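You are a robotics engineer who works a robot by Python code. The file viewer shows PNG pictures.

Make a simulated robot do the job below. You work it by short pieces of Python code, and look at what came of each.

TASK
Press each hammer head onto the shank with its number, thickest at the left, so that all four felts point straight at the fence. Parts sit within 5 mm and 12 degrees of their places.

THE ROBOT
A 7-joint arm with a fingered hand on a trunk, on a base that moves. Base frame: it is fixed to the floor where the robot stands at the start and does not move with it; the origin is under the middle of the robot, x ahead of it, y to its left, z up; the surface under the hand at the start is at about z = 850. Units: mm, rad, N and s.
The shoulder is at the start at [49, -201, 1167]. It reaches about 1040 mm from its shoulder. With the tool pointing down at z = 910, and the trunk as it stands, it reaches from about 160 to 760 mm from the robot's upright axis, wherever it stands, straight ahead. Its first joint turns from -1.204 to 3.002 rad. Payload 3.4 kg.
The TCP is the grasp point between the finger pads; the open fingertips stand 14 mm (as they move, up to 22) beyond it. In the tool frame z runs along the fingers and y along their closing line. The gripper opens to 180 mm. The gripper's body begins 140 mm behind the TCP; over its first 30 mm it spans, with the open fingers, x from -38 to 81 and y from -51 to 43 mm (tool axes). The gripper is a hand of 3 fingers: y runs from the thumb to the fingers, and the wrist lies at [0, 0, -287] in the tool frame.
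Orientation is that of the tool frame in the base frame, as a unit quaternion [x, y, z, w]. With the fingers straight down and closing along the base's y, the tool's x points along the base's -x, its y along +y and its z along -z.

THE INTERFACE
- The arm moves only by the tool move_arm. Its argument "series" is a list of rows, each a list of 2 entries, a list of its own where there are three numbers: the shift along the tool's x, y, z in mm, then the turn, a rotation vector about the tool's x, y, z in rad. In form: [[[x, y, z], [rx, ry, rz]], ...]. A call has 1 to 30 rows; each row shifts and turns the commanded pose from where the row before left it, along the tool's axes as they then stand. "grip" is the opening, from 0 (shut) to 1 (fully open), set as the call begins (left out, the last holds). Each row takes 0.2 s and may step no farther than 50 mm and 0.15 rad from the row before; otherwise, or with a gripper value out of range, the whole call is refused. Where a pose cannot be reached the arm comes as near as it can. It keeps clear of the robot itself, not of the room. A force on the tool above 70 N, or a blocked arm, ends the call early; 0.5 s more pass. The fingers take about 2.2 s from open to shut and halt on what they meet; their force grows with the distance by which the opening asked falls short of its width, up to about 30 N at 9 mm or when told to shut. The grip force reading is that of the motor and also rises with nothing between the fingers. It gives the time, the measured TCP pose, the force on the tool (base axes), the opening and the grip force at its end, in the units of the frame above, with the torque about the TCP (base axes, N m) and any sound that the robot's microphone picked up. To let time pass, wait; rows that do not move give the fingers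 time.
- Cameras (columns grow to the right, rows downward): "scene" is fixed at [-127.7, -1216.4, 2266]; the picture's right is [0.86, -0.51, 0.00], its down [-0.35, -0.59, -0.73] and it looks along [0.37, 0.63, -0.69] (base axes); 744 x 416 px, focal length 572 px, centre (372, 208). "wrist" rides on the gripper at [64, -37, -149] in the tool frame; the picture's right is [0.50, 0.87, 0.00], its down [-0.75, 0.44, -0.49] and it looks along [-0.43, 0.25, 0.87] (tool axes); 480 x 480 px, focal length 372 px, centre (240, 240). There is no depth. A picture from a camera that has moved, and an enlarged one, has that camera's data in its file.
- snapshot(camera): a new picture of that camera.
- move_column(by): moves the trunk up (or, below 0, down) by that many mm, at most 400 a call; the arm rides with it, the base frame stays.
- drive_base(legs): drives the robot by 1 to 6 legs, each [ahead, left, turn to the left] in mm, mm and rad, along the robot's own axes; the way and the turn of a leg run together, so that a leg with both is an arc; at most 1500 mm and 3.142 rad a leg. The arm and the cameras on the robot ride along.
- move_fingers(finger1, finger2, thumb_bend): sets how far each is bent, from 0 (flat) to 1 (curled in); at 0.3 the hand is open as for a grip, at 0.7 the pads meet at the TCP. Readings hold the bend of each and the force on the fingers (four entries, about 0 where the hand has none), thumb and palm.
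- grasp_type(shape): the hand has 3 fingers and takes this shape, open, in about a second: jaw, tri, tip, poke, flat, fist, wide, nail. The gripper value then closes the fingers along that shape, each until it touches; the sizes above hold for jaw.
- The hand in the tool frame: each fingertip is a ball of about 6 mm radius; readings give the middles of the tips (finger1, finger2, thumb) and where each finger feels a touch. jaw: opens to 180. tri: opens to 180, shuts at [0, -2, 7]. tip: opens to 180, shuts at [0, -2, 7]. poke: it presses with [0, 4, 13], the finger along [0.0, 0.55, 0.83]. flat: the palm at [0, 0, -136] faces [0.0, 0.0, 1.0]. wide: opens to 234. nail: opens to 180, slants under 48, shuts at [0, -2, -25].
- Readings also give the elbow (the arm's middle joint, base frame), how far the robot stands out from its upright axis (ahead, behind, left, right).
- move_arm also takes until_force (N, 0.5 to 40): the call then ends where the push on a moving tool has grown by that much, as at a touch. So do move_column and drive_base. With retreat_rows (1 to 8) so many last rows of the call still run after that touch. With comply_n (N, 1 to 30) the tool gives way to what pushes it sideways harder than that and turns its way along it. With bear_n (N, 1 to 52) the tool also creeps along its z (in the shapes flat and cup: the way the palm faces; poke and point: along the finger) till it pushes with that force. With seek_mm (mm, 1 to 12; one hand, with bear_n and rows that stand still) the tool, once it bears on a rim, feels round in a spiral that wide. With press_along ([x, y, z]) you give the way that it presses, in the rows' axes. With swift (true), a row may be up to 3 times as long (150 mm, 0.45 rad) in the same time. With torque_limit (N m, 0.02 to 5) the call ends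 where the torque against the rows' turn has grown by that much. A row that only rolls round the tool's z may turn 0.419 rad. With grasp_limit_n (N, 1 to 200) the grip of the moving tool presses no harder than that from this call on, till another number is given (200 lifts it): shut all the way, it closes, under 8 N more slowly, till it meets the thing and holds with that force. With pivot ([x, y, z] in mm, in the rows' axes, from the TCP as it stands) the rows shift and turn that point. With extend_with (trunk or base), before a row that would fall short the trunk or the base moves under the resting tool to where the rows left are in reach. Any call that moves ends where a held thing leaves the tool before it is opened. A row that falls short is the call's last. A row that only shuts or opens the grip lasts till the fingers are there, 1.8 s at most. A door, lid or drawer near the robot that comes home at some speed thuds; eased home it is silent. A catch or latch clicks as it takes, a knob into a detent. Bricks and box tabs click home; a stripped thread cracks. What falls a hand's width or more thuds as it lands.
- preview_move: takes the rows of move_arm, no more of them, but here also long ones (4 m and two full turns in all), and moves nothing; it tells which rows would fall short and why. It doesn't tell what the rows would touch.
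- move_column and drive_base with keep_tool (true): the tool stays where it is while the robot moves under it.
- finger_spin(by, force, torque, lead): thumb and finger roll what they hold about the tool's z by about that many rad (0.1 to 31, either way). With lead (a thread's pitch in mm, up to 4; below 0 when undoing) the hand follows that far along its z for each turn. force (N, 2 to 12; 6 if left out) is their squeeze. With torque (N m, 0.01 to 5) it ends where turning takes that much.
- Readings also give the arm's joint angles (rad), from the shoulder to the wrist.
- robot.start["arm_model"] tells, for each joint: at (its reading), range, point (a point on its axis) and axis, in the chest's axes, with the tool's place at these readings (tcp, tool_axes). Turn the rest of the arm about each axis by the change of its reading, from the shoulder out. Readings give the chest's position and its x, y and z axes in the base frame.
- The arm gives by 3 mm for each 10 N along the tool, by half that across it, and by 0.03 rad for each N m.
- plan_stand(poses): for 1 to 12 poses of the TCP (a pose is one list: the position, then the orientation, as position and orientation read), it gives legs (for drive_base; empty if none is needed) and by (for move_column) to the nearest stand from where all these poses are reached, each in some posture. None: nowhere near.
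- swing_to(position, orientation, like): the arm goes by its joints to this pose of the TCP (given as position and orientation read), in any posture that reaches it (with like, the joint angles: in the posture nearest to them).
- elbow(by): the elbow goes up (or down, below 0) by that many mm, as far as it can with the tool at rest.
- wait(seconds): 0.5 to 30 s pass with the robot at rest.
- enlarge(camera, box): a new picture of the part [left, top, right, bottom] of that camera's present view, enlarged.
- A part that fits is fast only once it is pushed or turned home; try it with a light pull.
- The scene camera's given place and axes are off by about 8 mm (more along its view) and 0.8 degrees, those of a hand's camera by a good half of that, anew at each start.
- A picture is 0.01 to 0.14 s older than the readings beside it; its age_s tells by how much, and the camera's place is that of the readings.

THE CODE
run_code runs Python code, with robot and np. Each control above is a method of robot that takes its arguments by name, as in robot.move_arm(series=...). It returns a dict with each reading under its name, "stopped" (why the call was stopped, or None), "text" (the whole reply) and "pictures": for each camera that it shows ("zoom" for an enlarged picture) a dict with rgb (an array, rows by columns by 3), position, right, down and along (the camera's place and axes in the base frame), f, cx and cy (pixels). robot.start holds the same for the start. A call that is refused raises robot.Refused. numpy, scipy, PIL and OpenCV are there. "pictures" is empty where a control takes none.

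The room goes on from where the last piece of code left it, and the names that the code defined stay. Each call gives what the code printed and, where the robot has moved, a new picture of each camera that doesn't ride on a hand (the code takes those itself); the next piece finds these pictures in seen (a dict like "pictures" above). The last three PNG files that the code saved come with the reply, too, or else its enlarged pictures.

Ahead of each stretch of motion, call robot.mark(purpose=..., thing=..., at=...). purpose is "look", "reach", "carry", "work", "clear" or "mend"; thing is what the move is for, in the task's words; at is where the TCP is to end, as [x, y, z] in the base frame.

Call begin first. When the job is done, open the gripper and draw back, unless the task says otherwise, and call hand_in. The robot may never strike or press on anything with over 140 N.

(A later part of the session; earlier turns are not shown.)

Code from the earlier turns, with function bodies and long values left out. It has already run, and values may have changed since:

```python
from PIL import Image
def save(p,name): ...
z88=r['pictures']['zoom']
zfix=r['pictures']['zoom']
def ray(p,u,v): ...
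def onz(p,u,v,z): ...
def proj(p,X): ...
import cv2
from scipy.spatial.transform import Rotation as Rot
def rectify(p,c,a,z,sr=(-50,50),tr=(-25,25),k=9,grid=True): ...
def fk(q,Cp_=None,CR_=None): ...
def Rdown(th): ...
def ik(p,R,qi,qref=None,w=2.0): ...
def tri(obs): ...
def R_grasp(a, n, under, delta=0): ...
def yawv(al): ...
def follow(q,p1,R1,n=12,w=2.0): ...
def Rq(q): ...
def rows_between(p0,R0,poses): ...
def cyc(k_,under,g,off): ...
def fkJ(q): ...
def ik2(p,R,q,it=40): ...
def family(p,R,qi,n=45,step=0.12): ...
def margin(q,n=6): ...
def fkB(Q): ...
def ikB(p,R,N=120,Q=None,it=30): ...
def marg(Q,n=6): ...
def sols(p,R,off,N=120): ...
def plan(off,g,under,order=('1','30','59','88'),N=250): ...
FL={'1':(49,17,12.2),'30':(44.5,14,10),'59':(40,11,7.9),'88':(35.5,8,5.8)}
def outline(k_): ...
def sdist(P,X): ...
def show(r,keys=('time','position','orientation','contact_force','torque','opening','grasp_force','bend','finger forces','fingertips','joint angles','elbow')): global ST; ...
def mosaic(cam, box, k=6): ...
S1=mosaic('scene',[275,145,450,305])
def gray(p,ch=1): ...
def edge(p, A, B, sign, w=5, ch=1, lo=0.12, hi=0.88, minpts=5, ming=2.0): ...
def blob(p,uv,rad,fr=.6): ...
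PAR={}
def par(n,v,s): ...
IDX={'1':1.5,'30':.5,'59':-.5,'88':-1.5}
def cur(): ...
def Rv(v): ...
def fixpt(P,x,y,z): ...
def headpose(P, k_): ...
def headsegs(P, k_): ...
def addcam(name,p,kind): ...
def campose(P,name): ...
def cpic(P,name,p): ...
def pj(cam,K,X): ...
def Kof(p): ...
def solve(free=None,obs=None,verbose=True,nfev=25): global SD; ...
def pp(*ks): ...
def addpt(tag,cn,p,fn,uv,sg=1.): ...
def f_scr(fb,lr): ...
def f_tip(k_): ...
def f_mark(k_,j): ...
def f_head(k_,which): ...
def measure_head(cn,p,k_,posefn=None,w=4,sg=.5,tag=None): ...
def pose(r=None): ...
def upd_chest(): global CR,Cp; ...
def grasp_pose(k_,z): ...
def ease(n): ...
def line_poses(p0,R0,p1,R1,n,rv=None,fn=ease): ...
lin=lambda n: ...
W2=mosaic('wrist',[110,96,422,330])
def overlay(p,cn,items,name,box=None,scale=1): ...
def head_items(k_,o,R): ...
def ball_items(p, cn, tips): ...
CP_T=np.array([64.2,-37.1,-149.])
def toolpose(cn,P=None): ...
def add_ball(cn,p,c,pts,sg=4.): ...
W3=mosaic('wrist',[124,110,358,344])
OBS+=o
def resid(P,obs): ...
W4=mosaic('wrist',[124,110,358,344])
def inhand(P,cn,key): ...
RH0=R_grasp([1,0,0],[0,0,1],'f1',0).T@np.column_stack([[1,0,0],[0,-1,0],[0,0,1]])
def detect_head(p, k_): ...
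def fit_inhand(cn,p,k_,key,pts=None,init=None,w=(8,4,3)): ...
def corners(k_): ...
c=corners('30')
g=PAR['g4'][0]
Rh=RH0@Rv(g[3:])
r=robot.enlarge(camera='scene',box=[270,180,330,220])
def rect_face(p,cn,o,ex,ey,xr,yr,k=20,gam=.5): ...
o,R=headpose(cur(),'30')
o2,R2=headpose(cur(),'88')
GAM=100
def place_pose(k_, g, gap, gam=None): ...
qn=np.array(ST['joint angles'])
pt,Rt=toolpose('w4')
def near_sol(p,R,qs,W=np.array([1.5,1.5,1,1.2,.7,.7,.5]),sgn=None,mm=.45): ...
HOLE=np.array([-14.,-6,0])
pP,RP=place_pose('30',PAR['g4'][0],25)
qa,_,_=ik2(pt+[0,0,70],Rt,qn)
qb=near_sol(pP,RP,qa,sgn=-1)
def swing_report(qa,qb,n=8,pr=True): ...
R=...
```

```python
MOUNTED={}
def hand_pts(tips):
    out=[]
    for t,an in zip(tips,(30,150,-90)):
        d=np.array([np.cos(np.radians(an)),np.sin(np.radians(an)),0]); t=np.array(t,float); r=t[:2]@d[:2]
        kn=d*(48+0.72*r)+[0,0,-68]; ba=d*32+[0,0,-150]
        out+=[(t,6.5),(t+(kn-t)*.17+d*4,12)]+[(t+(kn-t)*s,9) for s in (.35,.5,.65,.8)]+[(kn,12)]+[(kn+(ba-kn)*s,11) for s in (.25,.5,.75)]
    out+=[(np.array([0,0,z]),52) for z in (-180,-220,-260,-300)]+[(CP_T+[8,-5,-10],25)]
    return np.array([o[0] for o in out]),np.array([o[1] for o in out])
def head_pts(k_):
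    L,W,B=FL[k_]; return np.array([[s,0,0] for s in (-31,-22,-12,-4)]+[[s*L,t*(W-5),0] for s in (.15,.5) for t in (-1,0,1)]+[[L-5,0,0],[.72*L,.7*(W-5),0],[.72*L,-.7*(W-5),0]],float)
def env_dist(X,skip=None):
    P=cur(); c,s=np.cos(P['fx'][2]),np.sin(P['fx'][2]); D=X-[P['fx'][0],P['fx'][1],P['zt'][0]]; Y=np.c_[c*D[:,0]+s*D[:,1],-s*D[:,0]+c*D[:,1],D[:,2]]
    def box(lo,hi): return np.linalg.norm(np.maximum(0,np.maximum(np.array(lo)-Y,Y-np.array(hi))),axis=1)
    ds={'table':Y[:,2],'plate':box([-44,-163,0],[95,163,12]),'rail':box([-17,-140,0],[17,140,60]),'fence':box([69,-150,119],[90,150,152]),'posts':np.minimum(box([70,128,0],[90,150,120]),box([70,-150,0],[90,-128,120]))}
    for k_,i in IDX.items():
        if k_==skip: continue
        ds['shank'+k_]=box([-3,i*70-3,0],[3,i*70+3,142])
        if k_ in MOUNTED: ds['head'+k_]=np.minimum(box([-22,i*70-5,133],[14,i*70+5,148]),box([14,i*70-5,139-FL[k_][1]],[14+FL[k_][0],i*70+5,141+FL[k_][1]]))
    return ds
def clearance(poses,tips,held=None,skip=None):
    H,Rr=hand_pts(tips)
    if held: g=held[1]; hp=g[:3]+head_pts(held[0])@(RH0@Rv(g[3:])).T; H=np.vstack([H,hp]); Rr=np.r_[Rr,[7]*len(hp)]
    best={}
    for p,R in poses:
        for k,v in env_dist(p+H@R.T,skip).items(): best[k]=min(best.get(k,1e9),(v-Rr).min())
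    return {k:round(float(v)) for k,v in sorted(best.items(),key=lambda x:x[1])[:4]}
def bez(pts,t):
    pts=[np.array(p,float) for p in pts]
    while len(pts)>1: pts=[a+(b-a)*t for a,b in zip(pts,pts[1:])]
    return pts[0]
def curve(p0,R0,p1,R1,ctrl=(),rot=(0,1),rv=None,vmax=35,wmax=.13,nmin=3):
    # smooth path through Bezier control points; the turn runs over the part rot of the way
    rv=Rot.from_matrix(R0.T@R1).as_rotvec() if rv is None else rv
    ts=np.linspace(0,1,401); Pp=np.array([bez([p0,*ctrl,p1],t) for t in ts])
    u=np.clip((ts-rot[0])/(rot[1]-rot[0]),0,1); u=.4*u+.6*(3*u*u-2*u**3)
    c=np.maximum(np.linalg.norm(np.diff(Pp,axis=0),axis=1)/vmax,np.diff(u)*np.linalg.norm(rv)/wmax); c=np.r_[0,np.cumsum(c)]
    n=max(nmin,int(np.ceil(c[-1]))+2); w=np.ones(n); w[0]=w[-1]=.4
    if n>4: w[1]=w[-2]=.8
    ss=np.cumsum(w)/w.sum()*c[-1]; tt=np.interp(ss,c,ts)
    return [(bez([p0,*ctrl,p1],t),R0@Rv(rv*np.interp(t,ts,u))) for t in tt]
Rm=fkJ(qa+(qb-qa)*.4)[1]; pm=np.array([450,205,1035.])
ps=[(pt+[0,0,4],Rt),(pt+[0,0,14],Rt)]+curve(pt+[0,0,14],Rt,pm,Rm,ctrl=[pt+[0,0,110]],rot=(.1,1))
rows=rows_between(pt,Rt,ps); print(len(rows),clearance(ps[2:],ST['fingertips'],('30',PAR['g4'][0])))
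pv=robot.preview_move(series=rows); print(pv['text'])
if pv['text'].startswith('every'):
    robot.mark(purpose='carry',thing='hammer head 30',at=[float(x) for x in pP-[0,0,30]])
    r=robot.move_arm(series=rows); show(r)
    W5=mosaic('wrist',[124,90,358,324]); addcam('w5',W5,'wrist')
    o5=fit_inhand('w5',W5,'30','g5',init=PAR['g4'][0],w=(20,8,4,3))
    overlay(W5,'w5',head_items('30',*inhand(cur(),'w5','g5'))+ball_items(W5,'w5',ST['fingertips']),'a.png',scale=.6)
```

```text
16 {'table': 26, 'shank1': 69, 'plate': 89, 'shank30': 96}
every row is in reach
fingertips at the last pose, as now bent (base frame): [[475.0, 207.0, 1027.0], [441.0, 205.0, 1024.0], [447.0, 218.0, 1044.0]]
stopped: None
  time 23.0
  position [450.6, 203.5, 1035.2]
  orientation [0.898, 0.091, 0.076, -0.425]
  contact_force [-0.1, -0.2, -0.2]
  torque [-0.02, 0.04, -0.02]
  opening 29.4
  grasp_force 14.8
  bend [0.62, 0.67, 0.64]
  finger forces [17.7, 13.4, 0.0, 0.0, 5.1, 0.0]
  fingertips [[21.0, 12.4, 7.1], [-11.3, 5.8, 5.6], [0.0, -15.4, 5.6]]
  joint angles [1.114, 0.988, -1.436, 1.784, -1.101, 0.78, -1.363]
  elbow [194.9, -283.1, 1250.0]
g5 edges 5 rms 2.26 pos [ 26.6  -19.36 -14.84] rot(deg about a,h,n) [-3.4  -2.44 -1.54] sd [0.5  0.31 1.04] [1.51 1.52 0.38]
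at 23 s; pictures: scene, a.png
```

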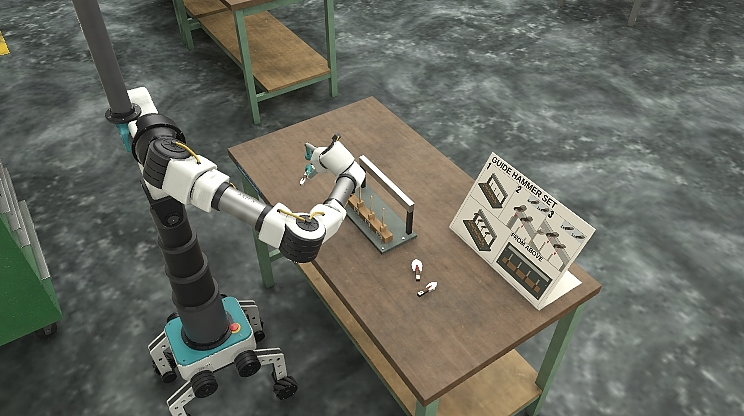

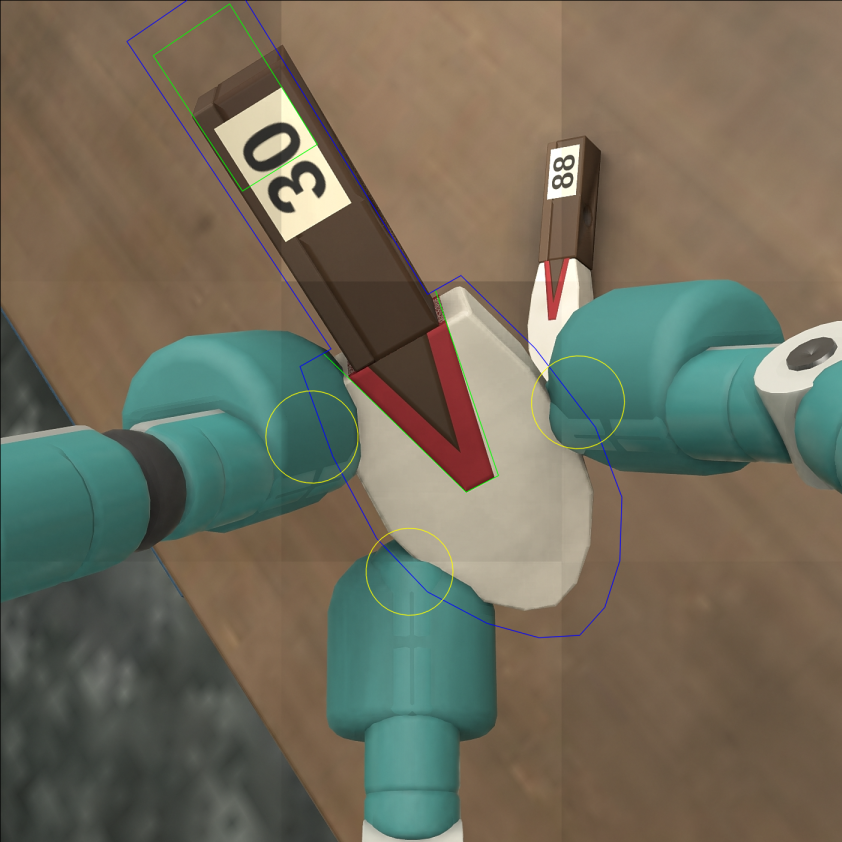

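```python
def auto_pts(cn,p,k_,posefn):
    P=cur(); cam=campose(P,cn); c=corners(k_); o,R=posefn(P); pr={k:pj(cam,Kof(p),o+R@np.array(v)) for k,v in c.items()}
    im=p['rgb'].astype(int); R_,G_,B_=im[...,0],im[...,1],im[...,2]
    red=cv2.morphologyEx(((R_>80)&(R_>2.0*G_)&(R_>1.7*B_)).astype(np.uint8),cv2.MORPH_OPEN,np.ones((5,5)))
    L=np.array([pr[k] for k in ('tt','ft','fb','tb')]); area=cv2.contourArea(L.astype(np.float32)); best=None
    for thr in (190,170,150,130,110,90):
        wh=cv2.morphologyEx(((G_>thr)&(B_>thr*.75)).astype(np.uint8),cv2.MORPH_OPEN,np.ones((3,3)))
        for ct in cv2.findContours(wh,cv2.RETR_EXTERNAL,cv2.CHAIN_APPROX_NONE)[0]:
            h=cv2.convexHull(ct); A=cv2.contourArea(h)
            if not .6*area<A<1.6*area: continue
            q=cv2.approxPolyDP(h,.03*cv2.arcLength(h,True),True)[:,0].astype(float)+.5
            if len(q)!=4 or cv2.contourArea(q.astype(np.float32))<.9*A: continue
            d=np.linalg.norm(q.mean(0)-L.mean(0))
            if best is None or d<best[0]-3: best=(d,q)
    q=best[1]; Lc=L-L.mean(0)+q.mean(0); pts=[(c[k],q[np.linalg.norm(q-Lc[i],axis=1).argmin()]) for i,k in enumerate(('tt','ft','fb','tb'))]
    ax=(pts[1][1]+pts[2][1]-pts[0][1]-pts[3][1]); ax/=np.linalg.norm(ax)
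    n,lab,st,cen=cv2.connectedComponentsWithStats(red); vp=(pr['vt']+pr['vb'])/2
    js=[j for j in range(1,n) if st[j,4]>.1*area]; j=min(js,key=lambda j:np.linalg.norm(cen[j]-vp))
    y,x=np.nonzero(lab==j); X=np.c_[x,y]+.5; s=X@ax; tip=X[s>s.max()-.05*np.sqrt(area)].mean(0)
    pts.append(((c['vt'][0],0,5.15),tip)); return pts
def track(cn,p,k_,key,init):
    par(key,init,[30,30,30,1,1,1]); pts=auto_pts(cn,p,k_,lambda P:inhand(P,cn,key))
    return fit_inhand(cn,p,k_,key,pts,init=init,w=(14,7,4,3))
def tips_in_head(key):
    g=PAR[key][0]; Rh=RH0@Rv(g[3:]); return [((np.array(t)-g[:3])@Rh).round(1).tolist() for t in ST['fingertips']]
o5=track('w5',W5,'30','g5',PAR['g4'][0]); print(tips_in_head('g5'))
OBS+=measure_head('w5',W5,'88',w=14,sg=.7)
solve([k for k in PAR if not k.startswith('g')]); pp('he','h88','nw5','fx')
overlay(W5,'w5',head_items('30',*inhand(cur(),'w5','g5'))+head_items('88',*headpose(cur(),'88'))+ball_items(W5,'w5',ST['fingertips']),'a.png',scale=.6)
upd_chest(); qn=np.array(ST['joint angles']); pP,RP=place_pose('30',PAR['g5'][0],25)
qb=near_sol(pP,RP,qn+[.25,0,-.25,0,0,0,0],sgn=-1); print(pP,RP[:,2],qb,fkJ(qb)[2][3]); swing_report(qn,qb)
print(clearance([fkJ(qn+(qb-qn)*t)[:2] for t in np.linspace(0,1,21)],ST['fingertips'],('30',PAR['g5'][0])))
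```

```text
g5 edges 7 rms 0.27 pos [ 16.92 -12.58   7.29] rot(deg about a,h,n) [3.66 1.39 0.22] sd [0.13 0.06 0.26] [0.91 0.32 0.07]
[[19.5, -16.0, 1.7], [30.0, 15.2, 1.4], [6.0, 16.1, 0.8]]
rms 0.26462847181367494 bad []
he [-0.3937, -4.157, -7.5574, 0.003, 0.0048, 0.0003] +- [0.393, 0.529, 0.715, 0.002, 0.002, 0.003]
h88 [465.3772, 335.4703, -2.2997] +- [0.668, 0.74, 0.003]
nw5 [-0.1857, -0.0613, 0.1124, 0.0, -0.0006, 0.0006] +- [0.675, 0.653, 0.707, 0.002, 0.002, 0.002]
fx [560.607, 32.5658, 0.0608] +- [1.004, 0.927, 0.003]
[ 543.73   98.15 1032.71] [ 0.96  0.26 -0.06] [ 1.02  0.97 -1.98  1.98 -1.   -1.11  0.1 ] [ 179.8  -282.71 1212.29]
  dev 74.0 len 225.0 [[448, 206, 1038], [472, 224, 1034], [495, 233, 1031], [516, 232, 1030], [533, 222, 1030], [545, 202, 1031], [552, 174, 1031], [552, 139, 1032], [544, 98, 1033]]
{'shank1': -5, 'shank30': 21, 'fence': 45, 'shank59': 52}
at 23 s; pictures: a.png
```

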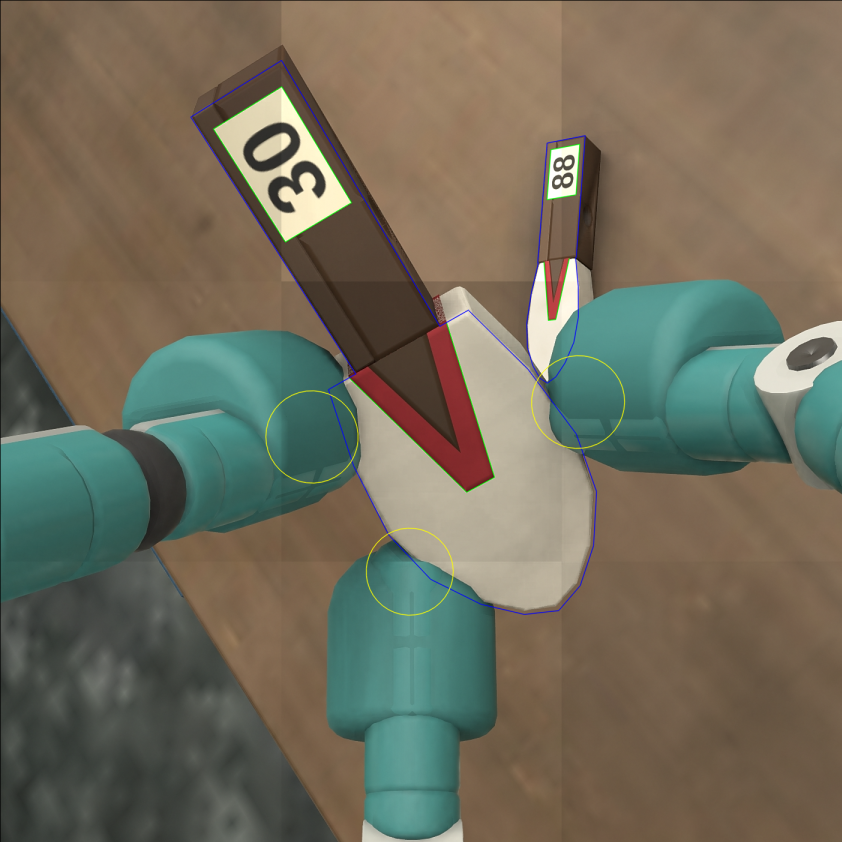

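```python
pS=pP+[-28,-7,18]
qb=near_sol(pS,RP,qn+[.25,0,-.25,0,0,0,0],sgn=-1); print(pS,qb,fkJ(qb)[2][3]); swing_report(qn,qb)
cl=clearance([fkJ(qn+(qb-qn)*t)[:2] for t in np.linspace(0,1,21)],ST['fingertips'],('30',PAR['g5'][0])); print(cl)
if min(cl.values())>20:
    r=robot.swing_to(position=[float(x) for x in pS],orientation=[float(x) for x in Rot.from_matrix(RP).as_quat()],like=[float(x) for x in qb]); show(r)
    W6=mosaic('wrist',[60,20,450,410]); addcam('w6',W6,'wrist')
    o6=track('w6',W6,'30','g6',PAR['g5'][0]); print(tips_in_head('g6'))
    def fix_items():
        P=cur(); it=[]
        for k_ in IDX:
            t=f_tip(k_)(P); it+=[([t,t-[0,0,80]],(255,0,0)),([f_mark(k_,0)(P),f_mark(k_,1)(P)],(255,0,255))]
        return [(X,c) for X,c in it]
    overlay(W6,'w6',head_items('30',*inhand(cur(),'w6','g6'))+fix_items(),'a.png',scale=.5)
```

```text
Traceback (most recent call last):
  File "code29", line 3, in <module>
    qb=near_sol(pS,RP,qn+[.25,0,-.25,0,0,0,0],sgn=-1); print(pS,qb,fkJ(qb)[2][3]); swing_report(qn,qb)
  File "code25", line 24, in near_sol
    Q=Q[ok]; d=np.linalg.norm((Q-qs)*W,axis=1); return Q[d.argmin()]
                                                         ~~~~~~~~^^
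ValueError: attempt to get argmin of an empty sequence
at 23 s; pictures: none, as the robot has not moved
```

```python
def fix_items():
    P=cur(); it=[]
    for k_ in IDX:
        t=f_tip(k_)(P); it+=[([t,t-[0,0,80]],(255,0,0)),([f_mark(k_,0)(P),f_mark(k_,1)(P)],(255,0,255))]
    return it
pS=pP+[-22,-6,16]
qb=near_sol(pS,RP,qn+[.25,0,-.25,0,0,0,0],sgn=-1,mm=.3); print(pS,qb,fkJ(qb)[2][3]); swing_report(qn,qb)
cl=clearance([fkJ(qn+(qb-qn)*t)[:2] for t in np.linspace(0,1,21)],ST['fingertips'],('30',PAR['g5'][0])); print(cl)
if min(cl.values())>18:
    r=robot.swing_to(position=[float(x) for x in pS],orientation=[float(x) for x in Rot.from_matrix(RP).as_quat()],like=[float(x) for x in qb]); show(r)
    W6=mosaic('wrist',[60,20,450,410]); addcam('w6',W6,'wrist')
    o6=track('w6',W6,'30','g6',PAR['g5'][0]); print(tips_in_head('g6'))
    overlay(W6,'w6',head_items('30',*inhand(cur(),'w6','g6'))+fix_items(),'a.png',scale=.5)
```

```text
[ 521.73   92.15 1048.71] [ 0.96  1.03 -1.92  2.06 -1.01 -1.11  0.04] [ 157.71 -296.36 1212.61]
  dev 68.0 len 216.0 [[448, 206, 1038], [469, 224, 1035], [488, 232, 1035], [505, 231, 1036], [519, 220, 1039], [529, 200, 1042], [534, 171, 1044], [532, 135, 1047], [522, 92, 1049]]
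{'shank1': 17, 'shank30': 38, 'shank59': 61, 'fence': 68}
at 23 s; pictures: none, as the robot has not moved
```

```python
pS=pP+[-22,-6,21]
qb=near_sol(pS,RP,qn+[.25,0,-.25,0,0,0,0],sgn=-1,mm=.3)
cl=clearance([fkJ(qn+(qb-qn)*t)[:2] for t in np.linspace(0,1,21)],ST['fingertips'],('30',PAR['g5'][0])); print(cl)
r=robot.swing_to(position=[float(x) for x in pS],orientation=[float(x) for x in Rot.from_matrix(RP).as_quat()],like=[float(x) for x in qb]); show(r)
W6=mosaic('wrist',[60,20,450,410]); addcam('w6',W6,'wrist')
o6=track('w6',W6,'30','g6',PAR['g5'][0]); print(tips_in_head('g6'))
overlay(W6,'w6',head_items('30',*inhand(cur(),'w6','g6'))+fix_items(),'a.png',scale=.5)
```

```text
{'shank1': 21, 'shank30': 41, 'shank59': 64, 'fence': 71}
stopped: None
  time 26.9
  position [522.5, 92.3, 1053.5]
  orientation [-0.281, 0.674, -0.092, 0.677]
  contact_force [-0.3, -0.2, -0.1]
  torque [0.05, 0.01, 0.01]
  opening 28.5
  grasp_force 15.5
  bend [0.62, 0.67, 0.64]
  finger forces [17.9, 12.6, 0.1, 0.0, 6.2, 0.0]
  fingertips [[22.1, 12.8, 7.5], [-11.3, 5.8, 5.6], [0.0, -15.4, 5.6]]
  joint angles [0.911, 1.042, -1.85, 2.087, -1.007, -1.086, 0.002]
  elbow [148.2, -294.6, 1208.3]
g6 edges 7 rms 0.29 pos [ 16.7  -13.1    8.09] rot(deg about a,h,n) [ 2.77 -0.26 -0.77] sd [0.14 0.05 0.25] [0.92 0.35 0.08]
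[[20.0, -17.3, 1.3], [30.2, 15.3, 1.6], [6.2, 15.8, 1.7]]
at 27 s; pictures: scene, a.png
```

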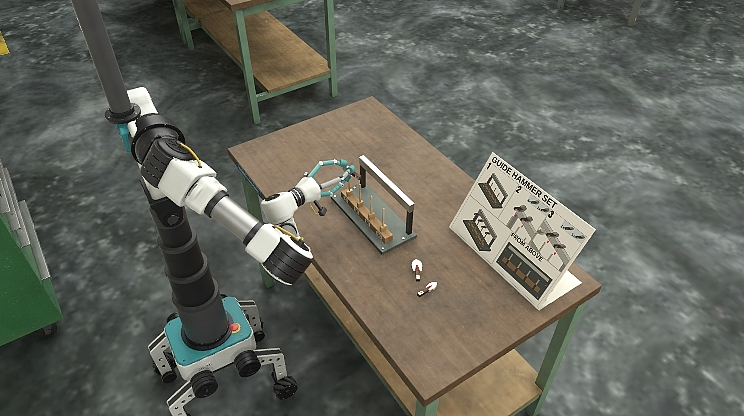

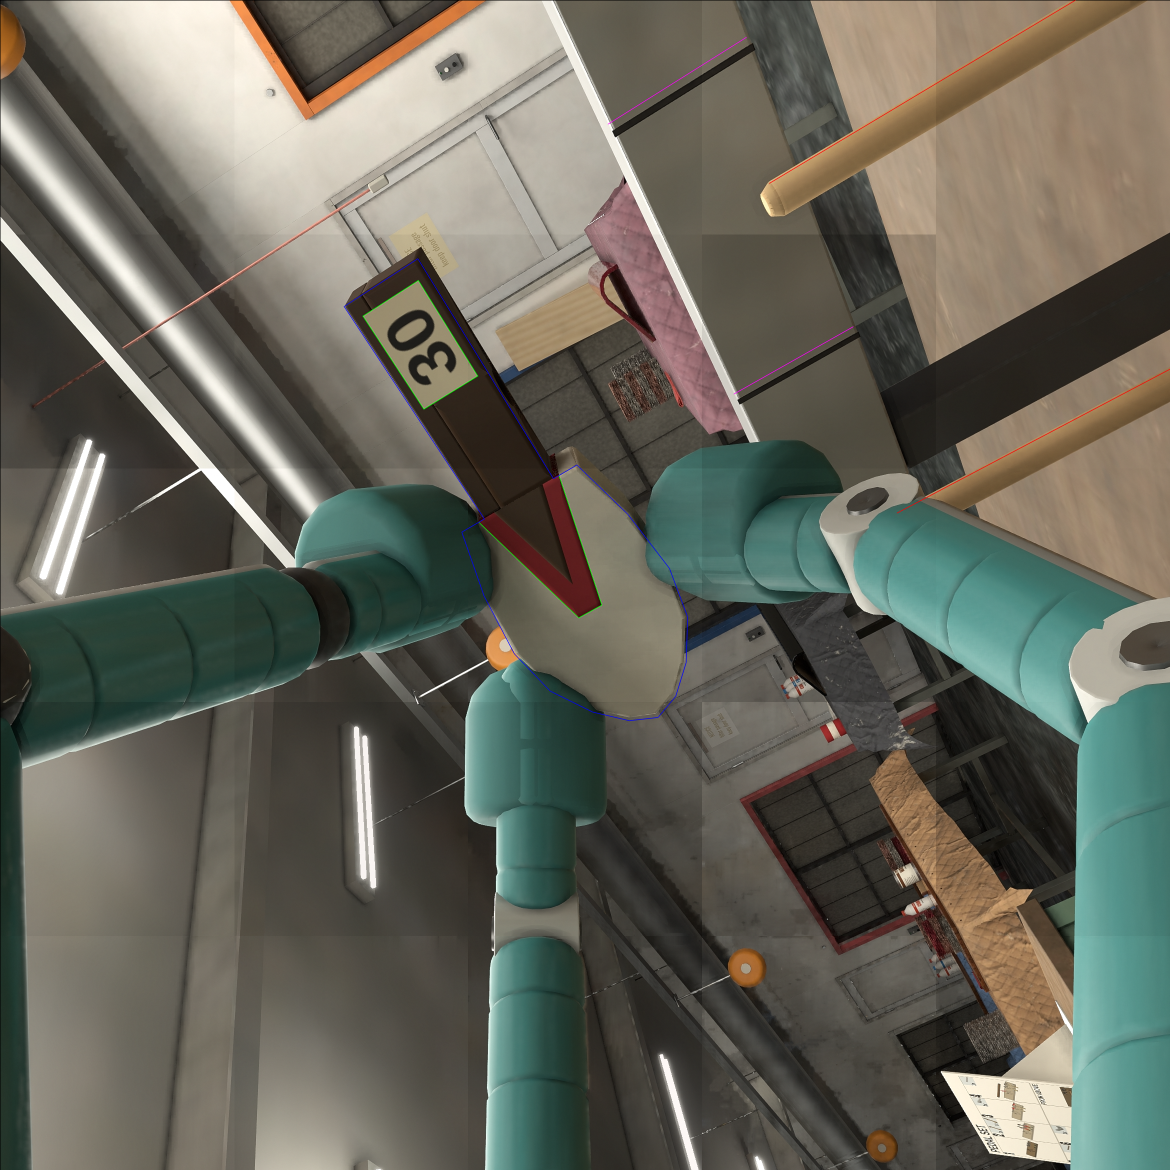

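```python
par('rs',2.95,.2); par('top',[141.5,2.0,1.7],[2,.5,.5])  # top height, chamfer height, top radius
def shank_seg(cn,k_,side,part):
    def fn(P):
        o,R=campose(P,cn); c=fixpt(P,0,IDX[k_]*P['sp'][0],P['top'][0]); v=c-o; v[2]=0; D=np.linalg.norm(v); v/=D; e=np.array([-v[1],v[0],0])*side
        z=np.array([0,0,1.]); rs=P['rs'][0]
        if part=='side': return np.array([c+rs*e-z*4,c+rs*e-z*55])
        if part=='low': return np.array([c+rs*e-z*16,c+rs*e-z*60])
        if part=='cham': return np.array([c+P['top'][2]*e,c+rs*e-z*P['top'][1]])
    return fn
def measure_shank(cn,p,k_,w,parts=('side',),sg=1.):
    P=cur(); cam=campose(P,cn); out=[]
    for part in parts:
        for side in (1,-1):
            fn=shank_seg(cn,k_,side,part); uv=pj(cam,Kof(p),fn(P)); ot=pj(cam,Kof(p),shank_seg(cn,k_,-side,part)(P))
            d=uv[1]-uv[0]; n=np.array([d[1],-d[0]]); sgn=np.sign((ot.mean(0)-uv.mean(0))@n)
            m=edge(p,uv[0],uv[1],sgn,w=w,ch='rb',ming=1.,lo=.05,hi=.95)
            if m is not None: out.append(('sh'+k_+part,cn,Kof(p),'ln',fn,m,sg))
    return out
def measure_mark(cn,p,k_,w,sg=1.):
    P=cur(); fn=lambda P:np.array([f_mark(k_,0)(P),f_mark(k_,1)(P)]); uv=pj(campose(P,cn),Kof(p),fn(P))
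    a=edge(p,uv[0],uv[1],1,w=w,ming=1.5); b=edge(p,uv[0],uv[1],-1,w=w,ming=1.5)
    if a is None or b is None: return []
    def at(m,X):
        d=m[1]-m[0]; d/=np.linalg.norm(d); return m[0]+d*((X-m[0])@d)
    m=np.array([(x+at(b,x))/2 for x in a])
    return [('mk'+k_,cn,Kof(p),'ln',fn,m,sg)]
def measure_fence(cn,p,j,y0,y1,sign,w,sg=1.5):
    fn=lambda P:np.array([fixpt(P,P['fen'][0],y,P['fen'][1+j]) for y in (y0,y1)]); uv=pj(campose(cur(),cn),Kof(p),fn(cur()))
    m=edge(p,uv[0],uv[1],sign,w=w,ming=1.5)
    return [] if m is None else [('fen%d'%j,cn,Kof(p),'ln',fn,m,sg)]
for k_,j,uv in (('30',0,(753,46)),('30',1,(615,134)),('1',0,(858,335)),('1',1,(740,402))): addpt('init','w6',W6,f_mark(k_,j),np.array(uv)*2,4)
addpt('init','w6',W6,lambda P:fixpt(P,0,.5*P['sp'][0],P['top'][0]),np.array((765,202))*2,4)
FREE=lambda:[k for k in PAR if not k.startswith('g')]
solve(FREE())
OBS[:]=[o for o in OBS if o[0]!='init']
new=measure_shank('w6',W6,'30',14)+measure_shank('w6',W6,'1',14,('low',))+measure_mark('w6',W6,'30',20)+measure_mark('w6',W6,'1',20)
for k_ in IDX: new+=measure_shank('S',S1,k_,3,sg=.5)+measure_mark('S',S1,k_,3,sg=.4)
for k_ in ('1','30','59'): new+=measure_shank('w0',zfix,k_,3,sg=.5)+measure_mark('w0',zfix,k_,3,sg=.4)
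print([(o[0],o[1]) for o in new]); OBS+=new
for k_,j,uv in (('30',0,(753,46)),('30',1,(615,134)),('1',0,(858,335)),('1',1,(740,402))): addpt('mark','w6',W6,f_mark(k_,j),np.array(uv)*2,3)
addpt('top','w6',W6,lambda P:fixpt(P,0,.5*P['sp'][0],P['top'][0]),np.array((765,202))*2,3)
solve(FREE()); pp('he','fx','sp','rs','top','fen','zt','nw6','lab')
P=cur(); it=fix_items()+[(shank_seg('w6','30',s,pt_)(P),(0,255,0)) for s in (1,-1) for pt_ in ('side','cham')]
overlay(W6,'w6',it,'a.png',box=[1400,250,1750,520],scale=2.5)
r=robot.enlarge(camera='scene',box=[315,150,385,210]); save(r['pictures']['zoom'],'b.png')
```

```text
rms 0.2662244022623026 bad []
[('sh30side', 'w6'), ('sh30side', 'w6'), ('sh1low', 'w6'), ('sh1low', 'w6'), ('mk30', 'w6'), ('mk1', 'w6'), ('sh1side', 'S'), ('sh1side', 'S'), ('mk1', 'S'), ('sh30side', 'S'), ('sh30side', 'S'), ('mk30', 'S'), ('sh59side', 'S'), ('sh59side', 'S'), ('mk59', 'S'), ('sh88side', 'S'), ('sh88side', 'S'), ('mk88', 'S'), ('sh1side', 'w0'), ('sh1side', 'w0'), ('mk1', 'w0'), ('sh30side', 'w0'), ('sh30side', 'w0'), ('mk30', 'w0'), ('sh59side', 'w0'), ('sh59side', 'w0'), ('mk59', 'w0')]
rms 0.3439279780338028 bad []
he [-0.4949, -4.7583, -7.1785, 0.0013, 0.0051, 0.001] +- [0.348, 0.422, 0.635, 0.002, 0.002, 0.002]
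fx [559.387, 33.468, 0.0597] +- [0.641, 0.645, 0.002]
sp [69.7934] +- [0.196]
rs [2.8151] +- [0.026]
top [141.133, 2.0, 1.7] +- [0.571, 0.5, 0.5]
fen [69.5494, 119.6347, 151.0075] +- [0.218, 0.535, 0.556]
zt [850.9515] +- [0.614]
nw6 [-0.6709, -0.9215, -0.0238, 0.0003, -0.0001, -0.0004] +- [0.599, 0.607, 0.586, 0.002, 0.002, 0.002]
lab [-33.5681, -18.5339, 4.5266] +- [0.407, 0.399, 0.02]
at 27 s; pictures: a.png, b.png
```

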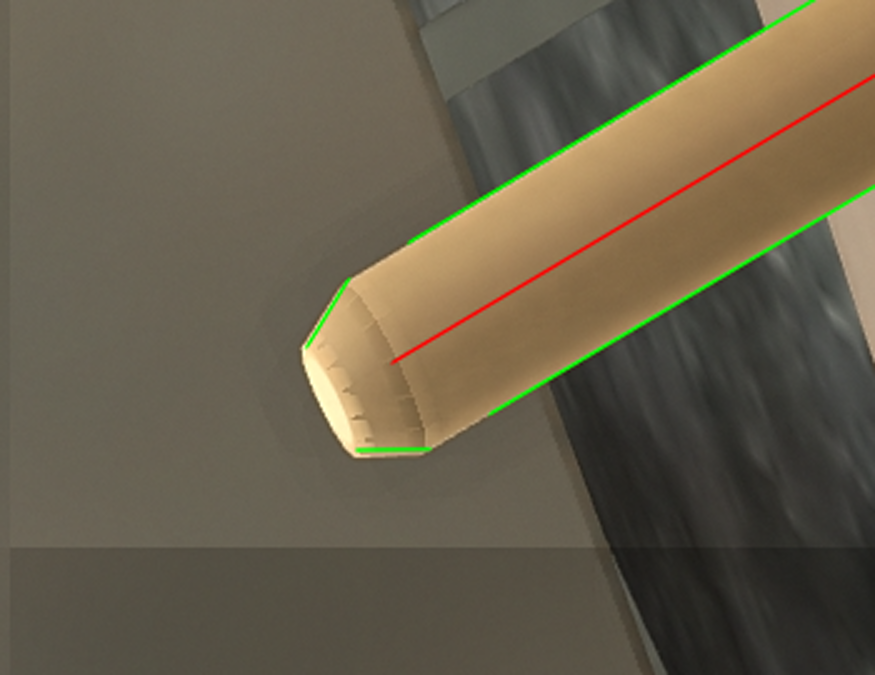

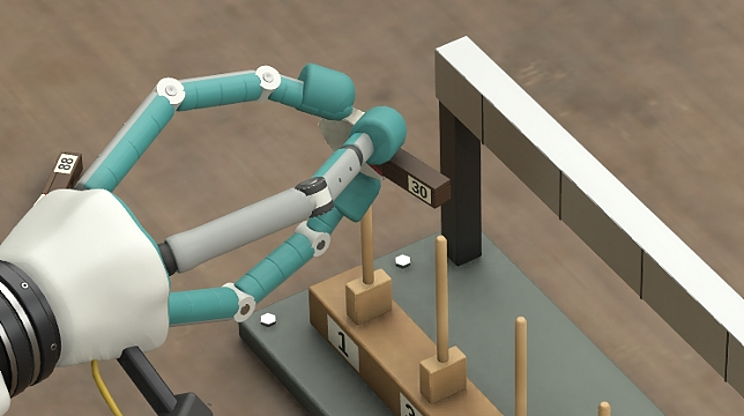

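```python
PAR['top'][0][2]=PAR['top'][1][2]=1.85
par('sil',[5.9,-5.9,-36,-36],[.4,.4,1,1])
def silsegs(P):
    a,b,c,d=P['sil']; return [((-34,a,4.8),(-12,a,4.8)),((-34,b,-4.8),(-5,b,-4.8)),((c,-5,-4.8),(c,5,-4.8))]
def measure_sil(cn,p,posefn,w=4,sg=.8,which=(0,1,2)):
    P=cur(); cam=campose(P,cn); out=[]
    for i in which:
        def fn(P,i=i):
            o,R=posefn(P); return o+np.array(silsegs(P)[i])@R.T
        uv=pj(cam,Kof(p),fn(P)); o,R=posefn(P); mid=pj(cam,Kof(p),o+R@[-22,0,0]); d=uv[1]-uv[0]
        sgn=-np.sign((mid-uv.mean(0))@[d[1],-d[0]])
        m=edge(p,uv[0],uv[1],sgn,w=w,ming=1.5)
        if m is not None: out.append(('sil%d'%i,cn,Kof(p),'ln',fn,m,sg))
    return out
for cn,p in (('w2',W2),('w3',W3)):
    o=measure_sil(cn,p,lambda P:headpose(P,'30'),w=7); print(cn,[x[0] for x in o]); OBS+=o
solve(FREE()); pp('sil','lab','V30','thick')
def track(cn,p,k_,key,init,sil=True):
    par(key,init,[30,30,30,1,1,1]); fn=lambda P:inhand(P,cn,key); pts=auto_pts(cn,p,k_,fn)
    import io,contextlib
    with contextlib.redirect_stdout(io.StringIO()): obs=fit_inhand(cn,p,k_,key,pts,init=init,w=(14,7,4,3))
    if sil: obs=obs+measure_sil(cn,p,fn,w=7); solve([key],obs,verbose=False)
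    rs=np.concatenate(resid(cur(),obs)); g=PAR[key][0]
    print(key,'edges',len(obs),'rms',np.sqrt(np.mean(rs**2)).round(2),'pos',g[:3],'rot(a,h,n)',np.degrees(g[3:]),'sd',SD[key][:3],np.degrees(SD[key][3:]))
    return obs
o5=track('w5',W5,'30','g5',PAR['g5'][0].copy()); o6=track('w6',W6,'30','g6',PAR['g6'][0].copy())
def shtop(k_,P=None):
    P=P or cur(); return fixpt(P,0,IDX[k_]*P['sp'][0],P['top'][0])
def place_pose(k_,g,gap,gam=None):
    P=cur(); gam=GAM if gam is None else gam
    a=yawv(gam+np.degrees(P['fx'][2])); h=np.array([0,0,1.]); Rw=np.column_stack([a,h,np.cross(h,a)])
    Rh=RH0@Rv(g[3:]); Rt=Rw@Rh.T
    return shtop(k_)+[0,0,gap]-Rt@(g[:3]+Rh@HOLE),Rt
def hole_state(cn,key,k_):
    o,R=inhand(cur(),cn,key); d=o+R@HOLE-shtop(k_)
    print('hole - shank top',d.round(2),'head up axis tilt (deg, x,y)',np.degrees(R[:2,1]).round(1),'yaw',np.degrees(np.arctan2(R[1,0],R[0,0])-cur()['fx'][2]).round(1)); return d,R
hole_state('w6','g6','30')
pt,Rt=toolpose('w6'); pP,RP=place_pose('30',PAR['g6'][0],4)
ps=curve(pt,Rt,pP,RP,ctrl=[pP+[0,0,25]],vmax=14); rows=rows_between(pt,Rt,ps)
print(len(rows),clearance(ps,ST['fingertips'],('30',PAR['g6'][0]),skip='30'))
r=robot.move_arm(series=rows); show(r)
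W7=mosaic('wrist',[110,20,422,332]); addcam('w7',W7,'wrist')
o7=track('w7',W7,'30','g7',PAR['g6'][0].copy()); hole_state('w7','g7','30')
overlay(W7,'w7',head_items('30',*inhand(cur(),'w7','g7'))+fix_items(),'a.png',scale=.55)
```

```text
w2 ['sil1', 'sil2']
w3 ['sil1', 'sil2']
rms 0.3398625430370221 bad []
sil [5.9, -6.1394, -36.0736, -36.0] +- [0.4, 0.053, 0.382, 1.0]
lab [-33.5524, -18.5199, 4.5261] +- [0.377, 0.37, 0.02]
V30 [21.6001, 2.0697, 6.9299] +- [0.372, 0.036, 0.091]
thick [9.973] +- [0.146]
g5 edges 10 rms 0.47 pos [ 17.1  -12.77   7.26] rot(a,h,n) [4.3  1.57 0.33] sd [0.05 0.03 0.13] [0.26 0.16 0.05]
g6 edges 10 rms 0.42 pos [ 16.89 -13.29   8.1 ] rot(a,h,n) [ 3.39 -0.17 -0.71] sd [0.04 0.03 0.12] [0.27 0.17 0.05]
hole - shank top [-19.24  -5.98  47.48] head up axis tilt (deg, x,y) [0. 1.] yaw 101.8
6 {'shank1': 11, 'shank59': 44, 'rail': 52, 'fence': 59}
stopped: None
  time 28.7
  position [541.3, 97.5, 1010.9]
  orientation [-0.262, 0.679, -0.096, 0.679]
  contact_force [0.0, -0.5, -0.2]
  torque [0.01, 0.0, -0.03]
  opening 28.9
  grasp_force 15.2
  bend [0.62, 0.67, 0.64]
  finger forces [17.9, 13.1, 0.1, 0.1, 5.4, 0.0]
  fingertips [[22.1, 12.8, 7.5], [-11.3, 5.8, 5.6], [0.0, -15.4, 5.6]]
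  joint angles [0.871, 0.941, -1.852, 1.937, -1.033, -1.124, 0.084]
  elbow [169.5, -270.9, 1184.0]
Traceback (most recent call last):
  File "code33", line 44, in <module>
    o7=track('w7',W7,'30','g7',PAR['g6'][0].copy()); hole_state('w7','g7','30')
  File "code33", line 20, in track
    par(key,init,[30,30,30,1,1,1]); fn=lambda P:inhand(P,cn,key); pts=auto_pts(cn,p,k_,fn)
                                                                      ~~~~~~~~^^^^^^^^^^^^
  File "code28", line 19, in auto_pts
    js=[j for j in range(1,n) if st[j,4]>.1*area]; j=min(js,key=lambda j:np.linalg.norm(cen[j]-vp))
                                                     ~~~^^^^^^^^^^^^^^^^^^^^^^^^^^^^^^^^^^^^^^^^^^^
ValueError: min() iterable argument is empty
at 29 s; pictures: scene, 142_zoom.png, 143_zoom.png, 144_zoom.png
```

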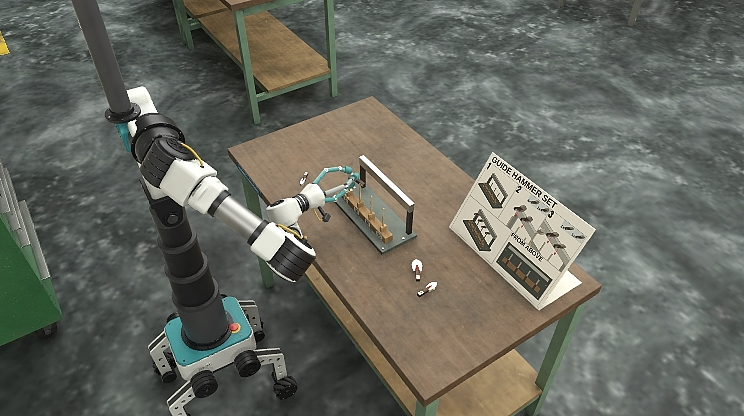

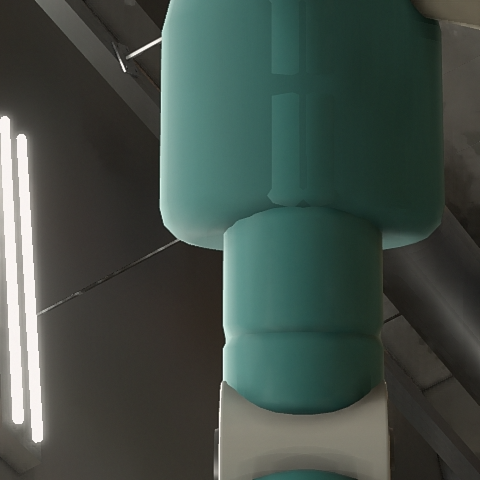

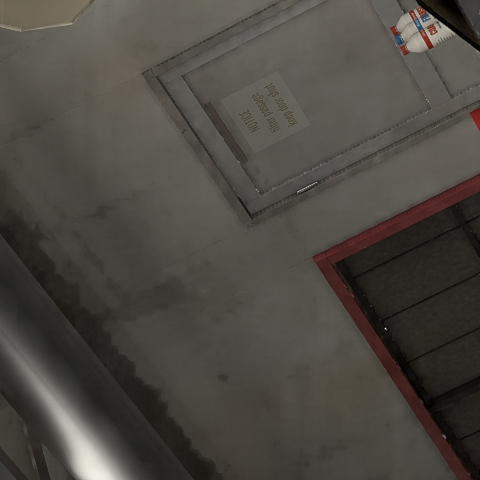

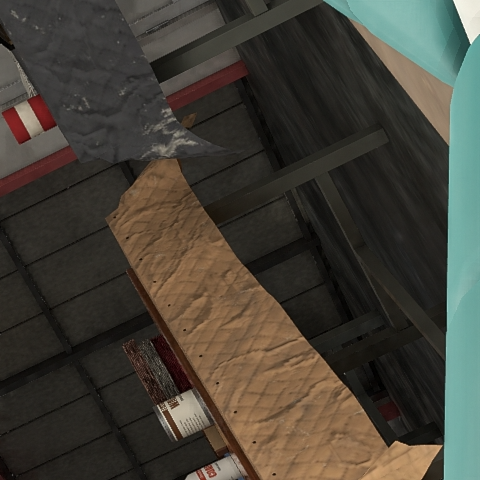

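```python
import inspect
def auto_pts(cn,p,k_,posefn):
    P=cur(); cam=campose(P,cn); c=corners(k_); o,R=posefn(P); pr={k:pj(cam,Kof(p),o+R@np.array(v)) for k,v in c.items()}
    im=cv2.GaussianBlur(p['rgb'],(0,0),1).astype(int); R_,G_,B_=im[...,0],im[...,1],im[...,2]
    red=cv2.morphologyEx(((R_>40)&(R_>2.1*G_)&(R_>1.8*B_)&(B_>.7*G_)).astype(np.uint8),cv2.MORPH_OPEN,np.ones((3,3)))
    L=np.array([pr[k] for k in ('tt','ft','fb','tb')]); area=cv2.contourArea(L.astype(np.float32)); best=None
    for thr in (190,170,150,130,110,90,75,60):
        wh=cv2.morphologyEx(((G_>thr)&(B_>thr*.75)).astype(np.uint8),cv2.MORPH_OPEN,np.ones((3,3)))
        for ct in cv2.findContours(wh,cv2.RETR_EXTERNAL,cv2.CHAIN_APPROX_NONE)[0]:
            h=cv2.convexHull(ct); A=cv2.contourArea(h)
            if not .6*area<A<1.6*area: continue
            q=cv2.approxPolyDP(h,.03*cv2.arcLength(h,True),True)[:,0].astype(float)+.5
            if len(q)!=4 or cv2.contourArea(q.astype(np.float32))<.88*A: continue
            d=np.linalg.norm(q.mean(0)-L.mean(0))
            if best is None or d<best[0]-3: best=(d,q)
    q=best[1]; Lc=L-L.mean(0)+q.mean(0); pts=[(c[k],q[np.linalg.norm(q-Lc[i],axis=1).argmin()]) for i,k in enumerate(('tt','ft','fb','tb'))]
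    ax=(pts[1][1]+pts[2][1]-pts[0][1]-pts[3][1]); ax/=np.linalg.norm(ax)
    n,lab,st,cen=cv2.connectedComponentsWithStats(red); vp=(pr['vt']+pr['vb'])/2
    js=[j for j in range(1,n) if st[j,4]>.08*area]; j=min(js,key=lambda j:np.linalg.norm(cen[j]-vp))
    y,x=np.nonzero(lab==j); X=np.c_[x,y]+.5; s=X@ax; tip=X[s>s.max()-.05*np.sqrt(area)].mean(0)
    pts.append(((c['vt'][0],0,5.15),tip)); return pts
def measure_head(cn,p,k_,posefn=None,w=4,sg=.5,tag=None,which=range(7)):
    posefn=posefn or (lambda P:headpose(P,k_)); P=cur(); cam=campose(P,cn); out=[]
    for i in which:
        def fn(P,i=i):
            o,R=posefn(P); A,B,_=headsegs(P,k_)[i]; return o+np.array([A,B])@R.T
        uv=pj(cam,Kof(p),fn(P)); m=edge(p,uv[0],uv[1],headsegs(P,k_)[i][2],w=w,ming=2.5)
        if m is not None: out.append((tag or 'e%s_%d'%(k_,i),cn,Kof(p),'ln',fn,m,sg))
    return out
def localise(cn,p,k_,others=(),ws=(35,12,6),parts=('side',)):
    # camera pose from the fixture's edges
    for w in ws:
        obs=measure_shank(cn,p,k_,w,parts)
        if w<20: obs+=measure_shank(cn,p,k_,w,('cham',),sg=1.5) if 'side' in parts else []
        for j in others: obs+=measure_shank(cn,p,j,w,('low',))
        for j in IDX:
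            X=f_mark(j,0)(cur()); cam=campose(cur(),cn); uv=pj(cam,Kof(p),X)
            if (X-cam[0])@cam[1][:,2]>50 and 0<uv[0]<p['rgb'].shape[1] and 0<uv[1]<p['rgb'].shape[0]: obs+=measure_mark(cn,p,j,w+8)
        solve(['n'+cn],obs,verbose=False)
    rs=resid(cur(),obs); print(cn,[(o[0],float(np.abs(r).max().round(1))) for o,r in zip(obs,rs)]); pp('n'+cn)
    return [o for o,r in zip(obs,rs) if np.abs(r).max()<4]
o7=track('w7',W7,'30','g7',PAR['g6'][0].copy()); hole_state('w7','g7','30')
l7=localise('w7',W7,'30',('1',)); hole_state('w7','g7','30')
o,R=inhand(cur(),'w7','g7')
def hole_items(o,R): return [([o+R@(HOLE+[3.1*np.cos(a),0,3.1*np.sin(a)]) for a in np.linspace(0,2*np.pi,30)],(0,255,255))]
def shank_items(cn,k_): return [(shank_seg(cn,k_,s,pt_)(cur()),(0,255,0)) for s in (1,-1) for pt_ in ('side','cham')]
overlay(W7,'w7',head_items('30',o,R)+fix_items()+hole_items(o,R)+shank_items('w7','30'),'a.png',scale=.55)
S2=mosaic('scene',[335,165,385,215]); overlay(S2,'S',head_items('30',o,R)+shank_items('S','30'),'b.png',scale=3)
```

```text
g7 edges 10 rms 0.42 pos [ 16.91 -13.26   7.99] rot(a,h,n) [ 3.54  0.12 -0.37] sd [0.04 0.03 0.12] [0.27 0.17 0.05]
hole - shank top [-0.07 -0.56  3.41] head up axis tilt (deg, x,y) [-0.  -0.6] yaw 99.5
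w7 [('sh30side', 0.0), ('sh30side', 0.1), ('sh30cham', 0.4), ('sh30cham', 0.5), ('sh1low', 0.2), ('mk30', 0.2)]
nw7 [-0.2805, 1.1883, -0.2282, -0.0005, -0.001, -0.0013] +- [0.327, 0.24, 0.225, 0.001, 0.002, 0.001]
hole - shank top [-0.95 -0.13  4.4 ] head up axis tilt (deg, x,y) [-0.1 -0.6] yaw 99.5
at 29 s; pictures: a.png, b.png
```

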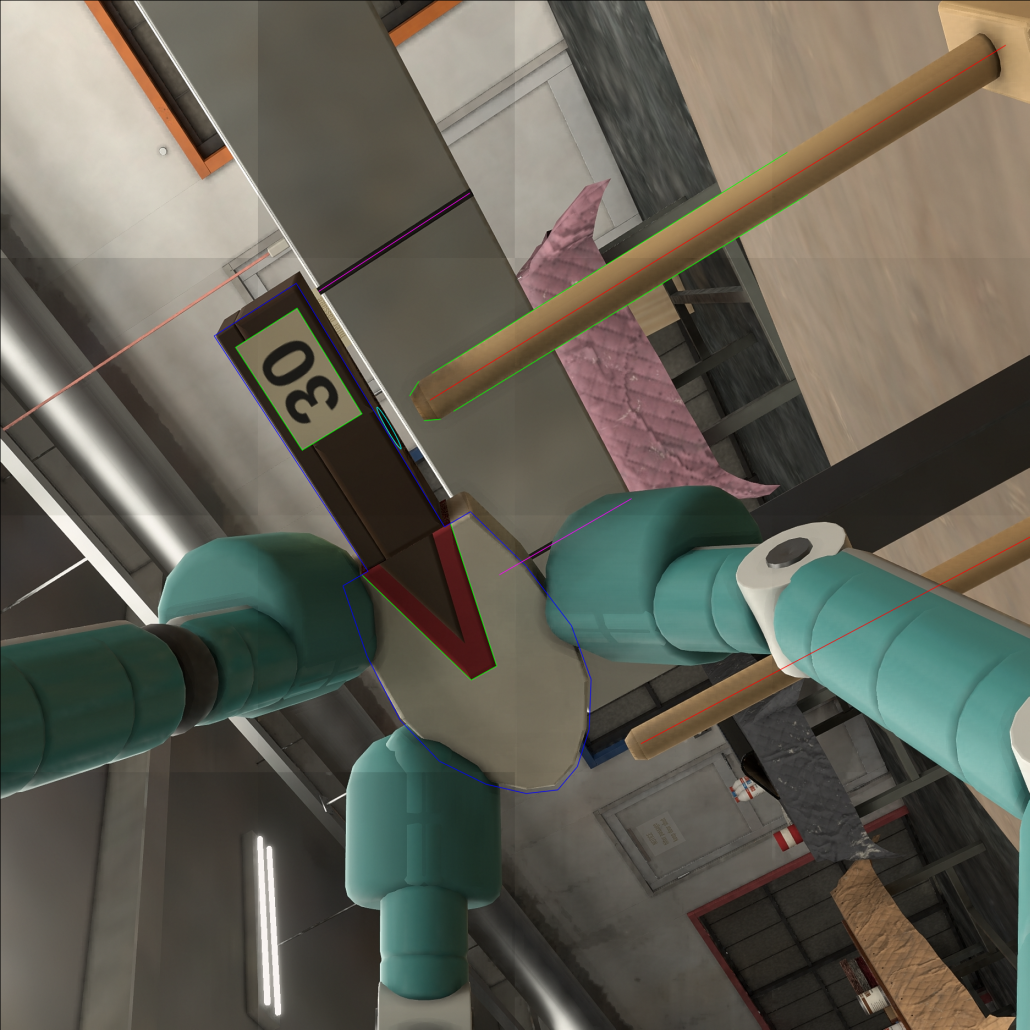

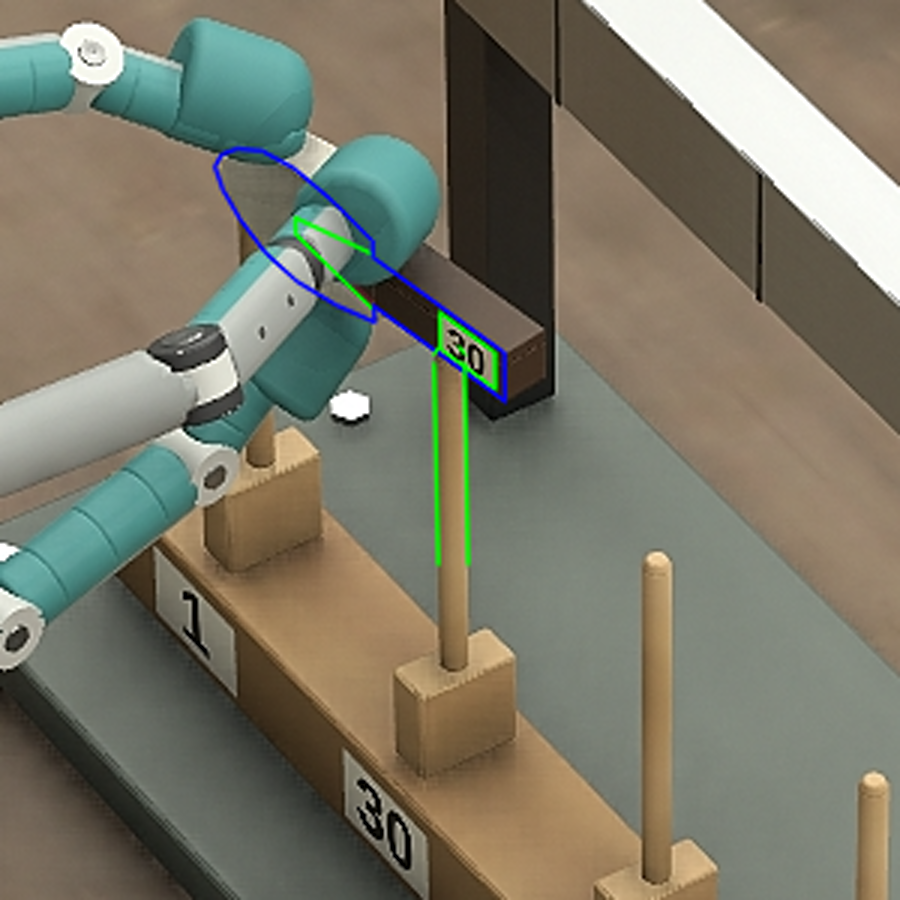

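```python
s7=measure_head('S',S2,'30',posefn=lambda P:inhand(P,'w7','g7'),w=2.5,sg=.3,which=range(4)); print(len(s7),[r.round(1) for r in resid(cur(),s7)])
OBS+=l7+o7+s7
solve(FREE()+['g7']); pp('he','fx','sp','rs','top','lab','nw7')
d,R=hole_state('w7','g7','30')
```

```text
4 [array([1.4, 1.7]), array([-2. , -1.1]), array([-2.4, -3.3]), array([0.6, 0.3])]
rms 0.3506537914231328 bad []
he [-0.4757, -4.7345, -7.2915, 0.0012, 0.005, 0.0004] +- [0.329, 0.382, 0.591, 0.002, 0.002, 0.001]
fx [559.7774, 33.3574, 0.0602] +- [0.532, 0.553, 0.002]
sp [69.8692] +- [0.182]
rs [2.8175] +- [0.021]
top [141.0076, 2.1094, 1.7117] +- [0.513, 0.344, 0.2]
lab [-33.5694, -18.5356, 4.5206] +- [0.376, 0.369, 0.017]
nw7 [-0.0947, 0.7179, -0.2132, -0.0005, -0.0005, -0.0008] +- [0.503, 0.511, 0.489, 0.002, 0.002, 0.002]
hole - shank top [-1.13 -0.19  4.2 ] head up axis tilt (deg, x,y) [ 0.  -0.5] yaw 99.5
at 29 s; pictures: none, as the robot has not moved
```

```python
pt,Rt=toolpose('w7'); c=np.array([-d[0],-d[1],0])
ps=[(pt+c-[0,0,1.0],Rt),(pt+c-[0,0,2.3],Rt)]+[(pt+c-[0,0,2.3+i],Rt) for i in range(1,9)]
r=robot.move_arm(series=rows_between(pt,Rt,ps),until_force=2.5); show(r); print([l for l in r['text'].split('\n') if 'sound' in l or 'hear' in l])
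W8=mosaic('wrist',[110,20,422,332]); addcam('w8',W8,'wrist')
o8=track('w8',W8,'30','g8',PAR['g7'][0].copy()); l8=localise('w8',W8,'30',('1',),parts=('low',)); hole_state('w8','g8','30')
o,R=inhand(cur(),'w8','g8'); overlay(W8,'w8',head_items('30',o,R)+fix_items()+hole_items(o,R)+shank_items('w8','30'),'a.png',scale=.55)
```

```text
stopped: stopped in row 9: the force on the tool changed by as much as was asked; the commanded pose now lies on the row's line, as far along as the tool got
  time 31.1
  position [542.7, 99.1, 1004.0]
  orientation [-0.262, 0.679, -0.096, 0.679]
  contact_force [-0.5, 0.3, 1.5]
  torque [0.0, 0.03, 0.0]
  opening 29.4
  grasp_force 14.0
  bend [0.62, 0.67, 0.64]
  finger forces [17.9, 12.3, 0.0, 0.1, 7.3, 0.1]
  fingertips [[22.1, 12.8, 7.5], [-11.3, 5.8, 5.6], [0.0, -15.4, 5.6]]
  joint angles [0.862, 0.93, -1.848, 1.913, -1.04, -1.121, 0.096]
  elbow [169.4, -270.6, 1178.8]
[]
g8 edges 10 rms 0.34 pos [ 16.7  -13.44   7.34] rot(a,h,n) [ 3.7   1.55 -1.33] sd [0.05 0.03 0.12] [0.27 0.16 0.05]
w8 [('sh30low', 0.0), ('sh30low', 0.3), ('sh1low', 0.7), ('sh1low', 0.6), ('mk30', 0.1)]
nw8 [-0.2949, -0.2947, -0.5624, -0.0004, 0.0003, 0.0003] +- [0.692, 0.419, 0.217, 0.002, 0.002, 0.001]
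hole - shank top [-0.02  0.12 -2.82] head up axis tilt (deg, x,y) [-0.4  0.4] yaw 98.1
at 31 s; pictures: scene, a.png
```

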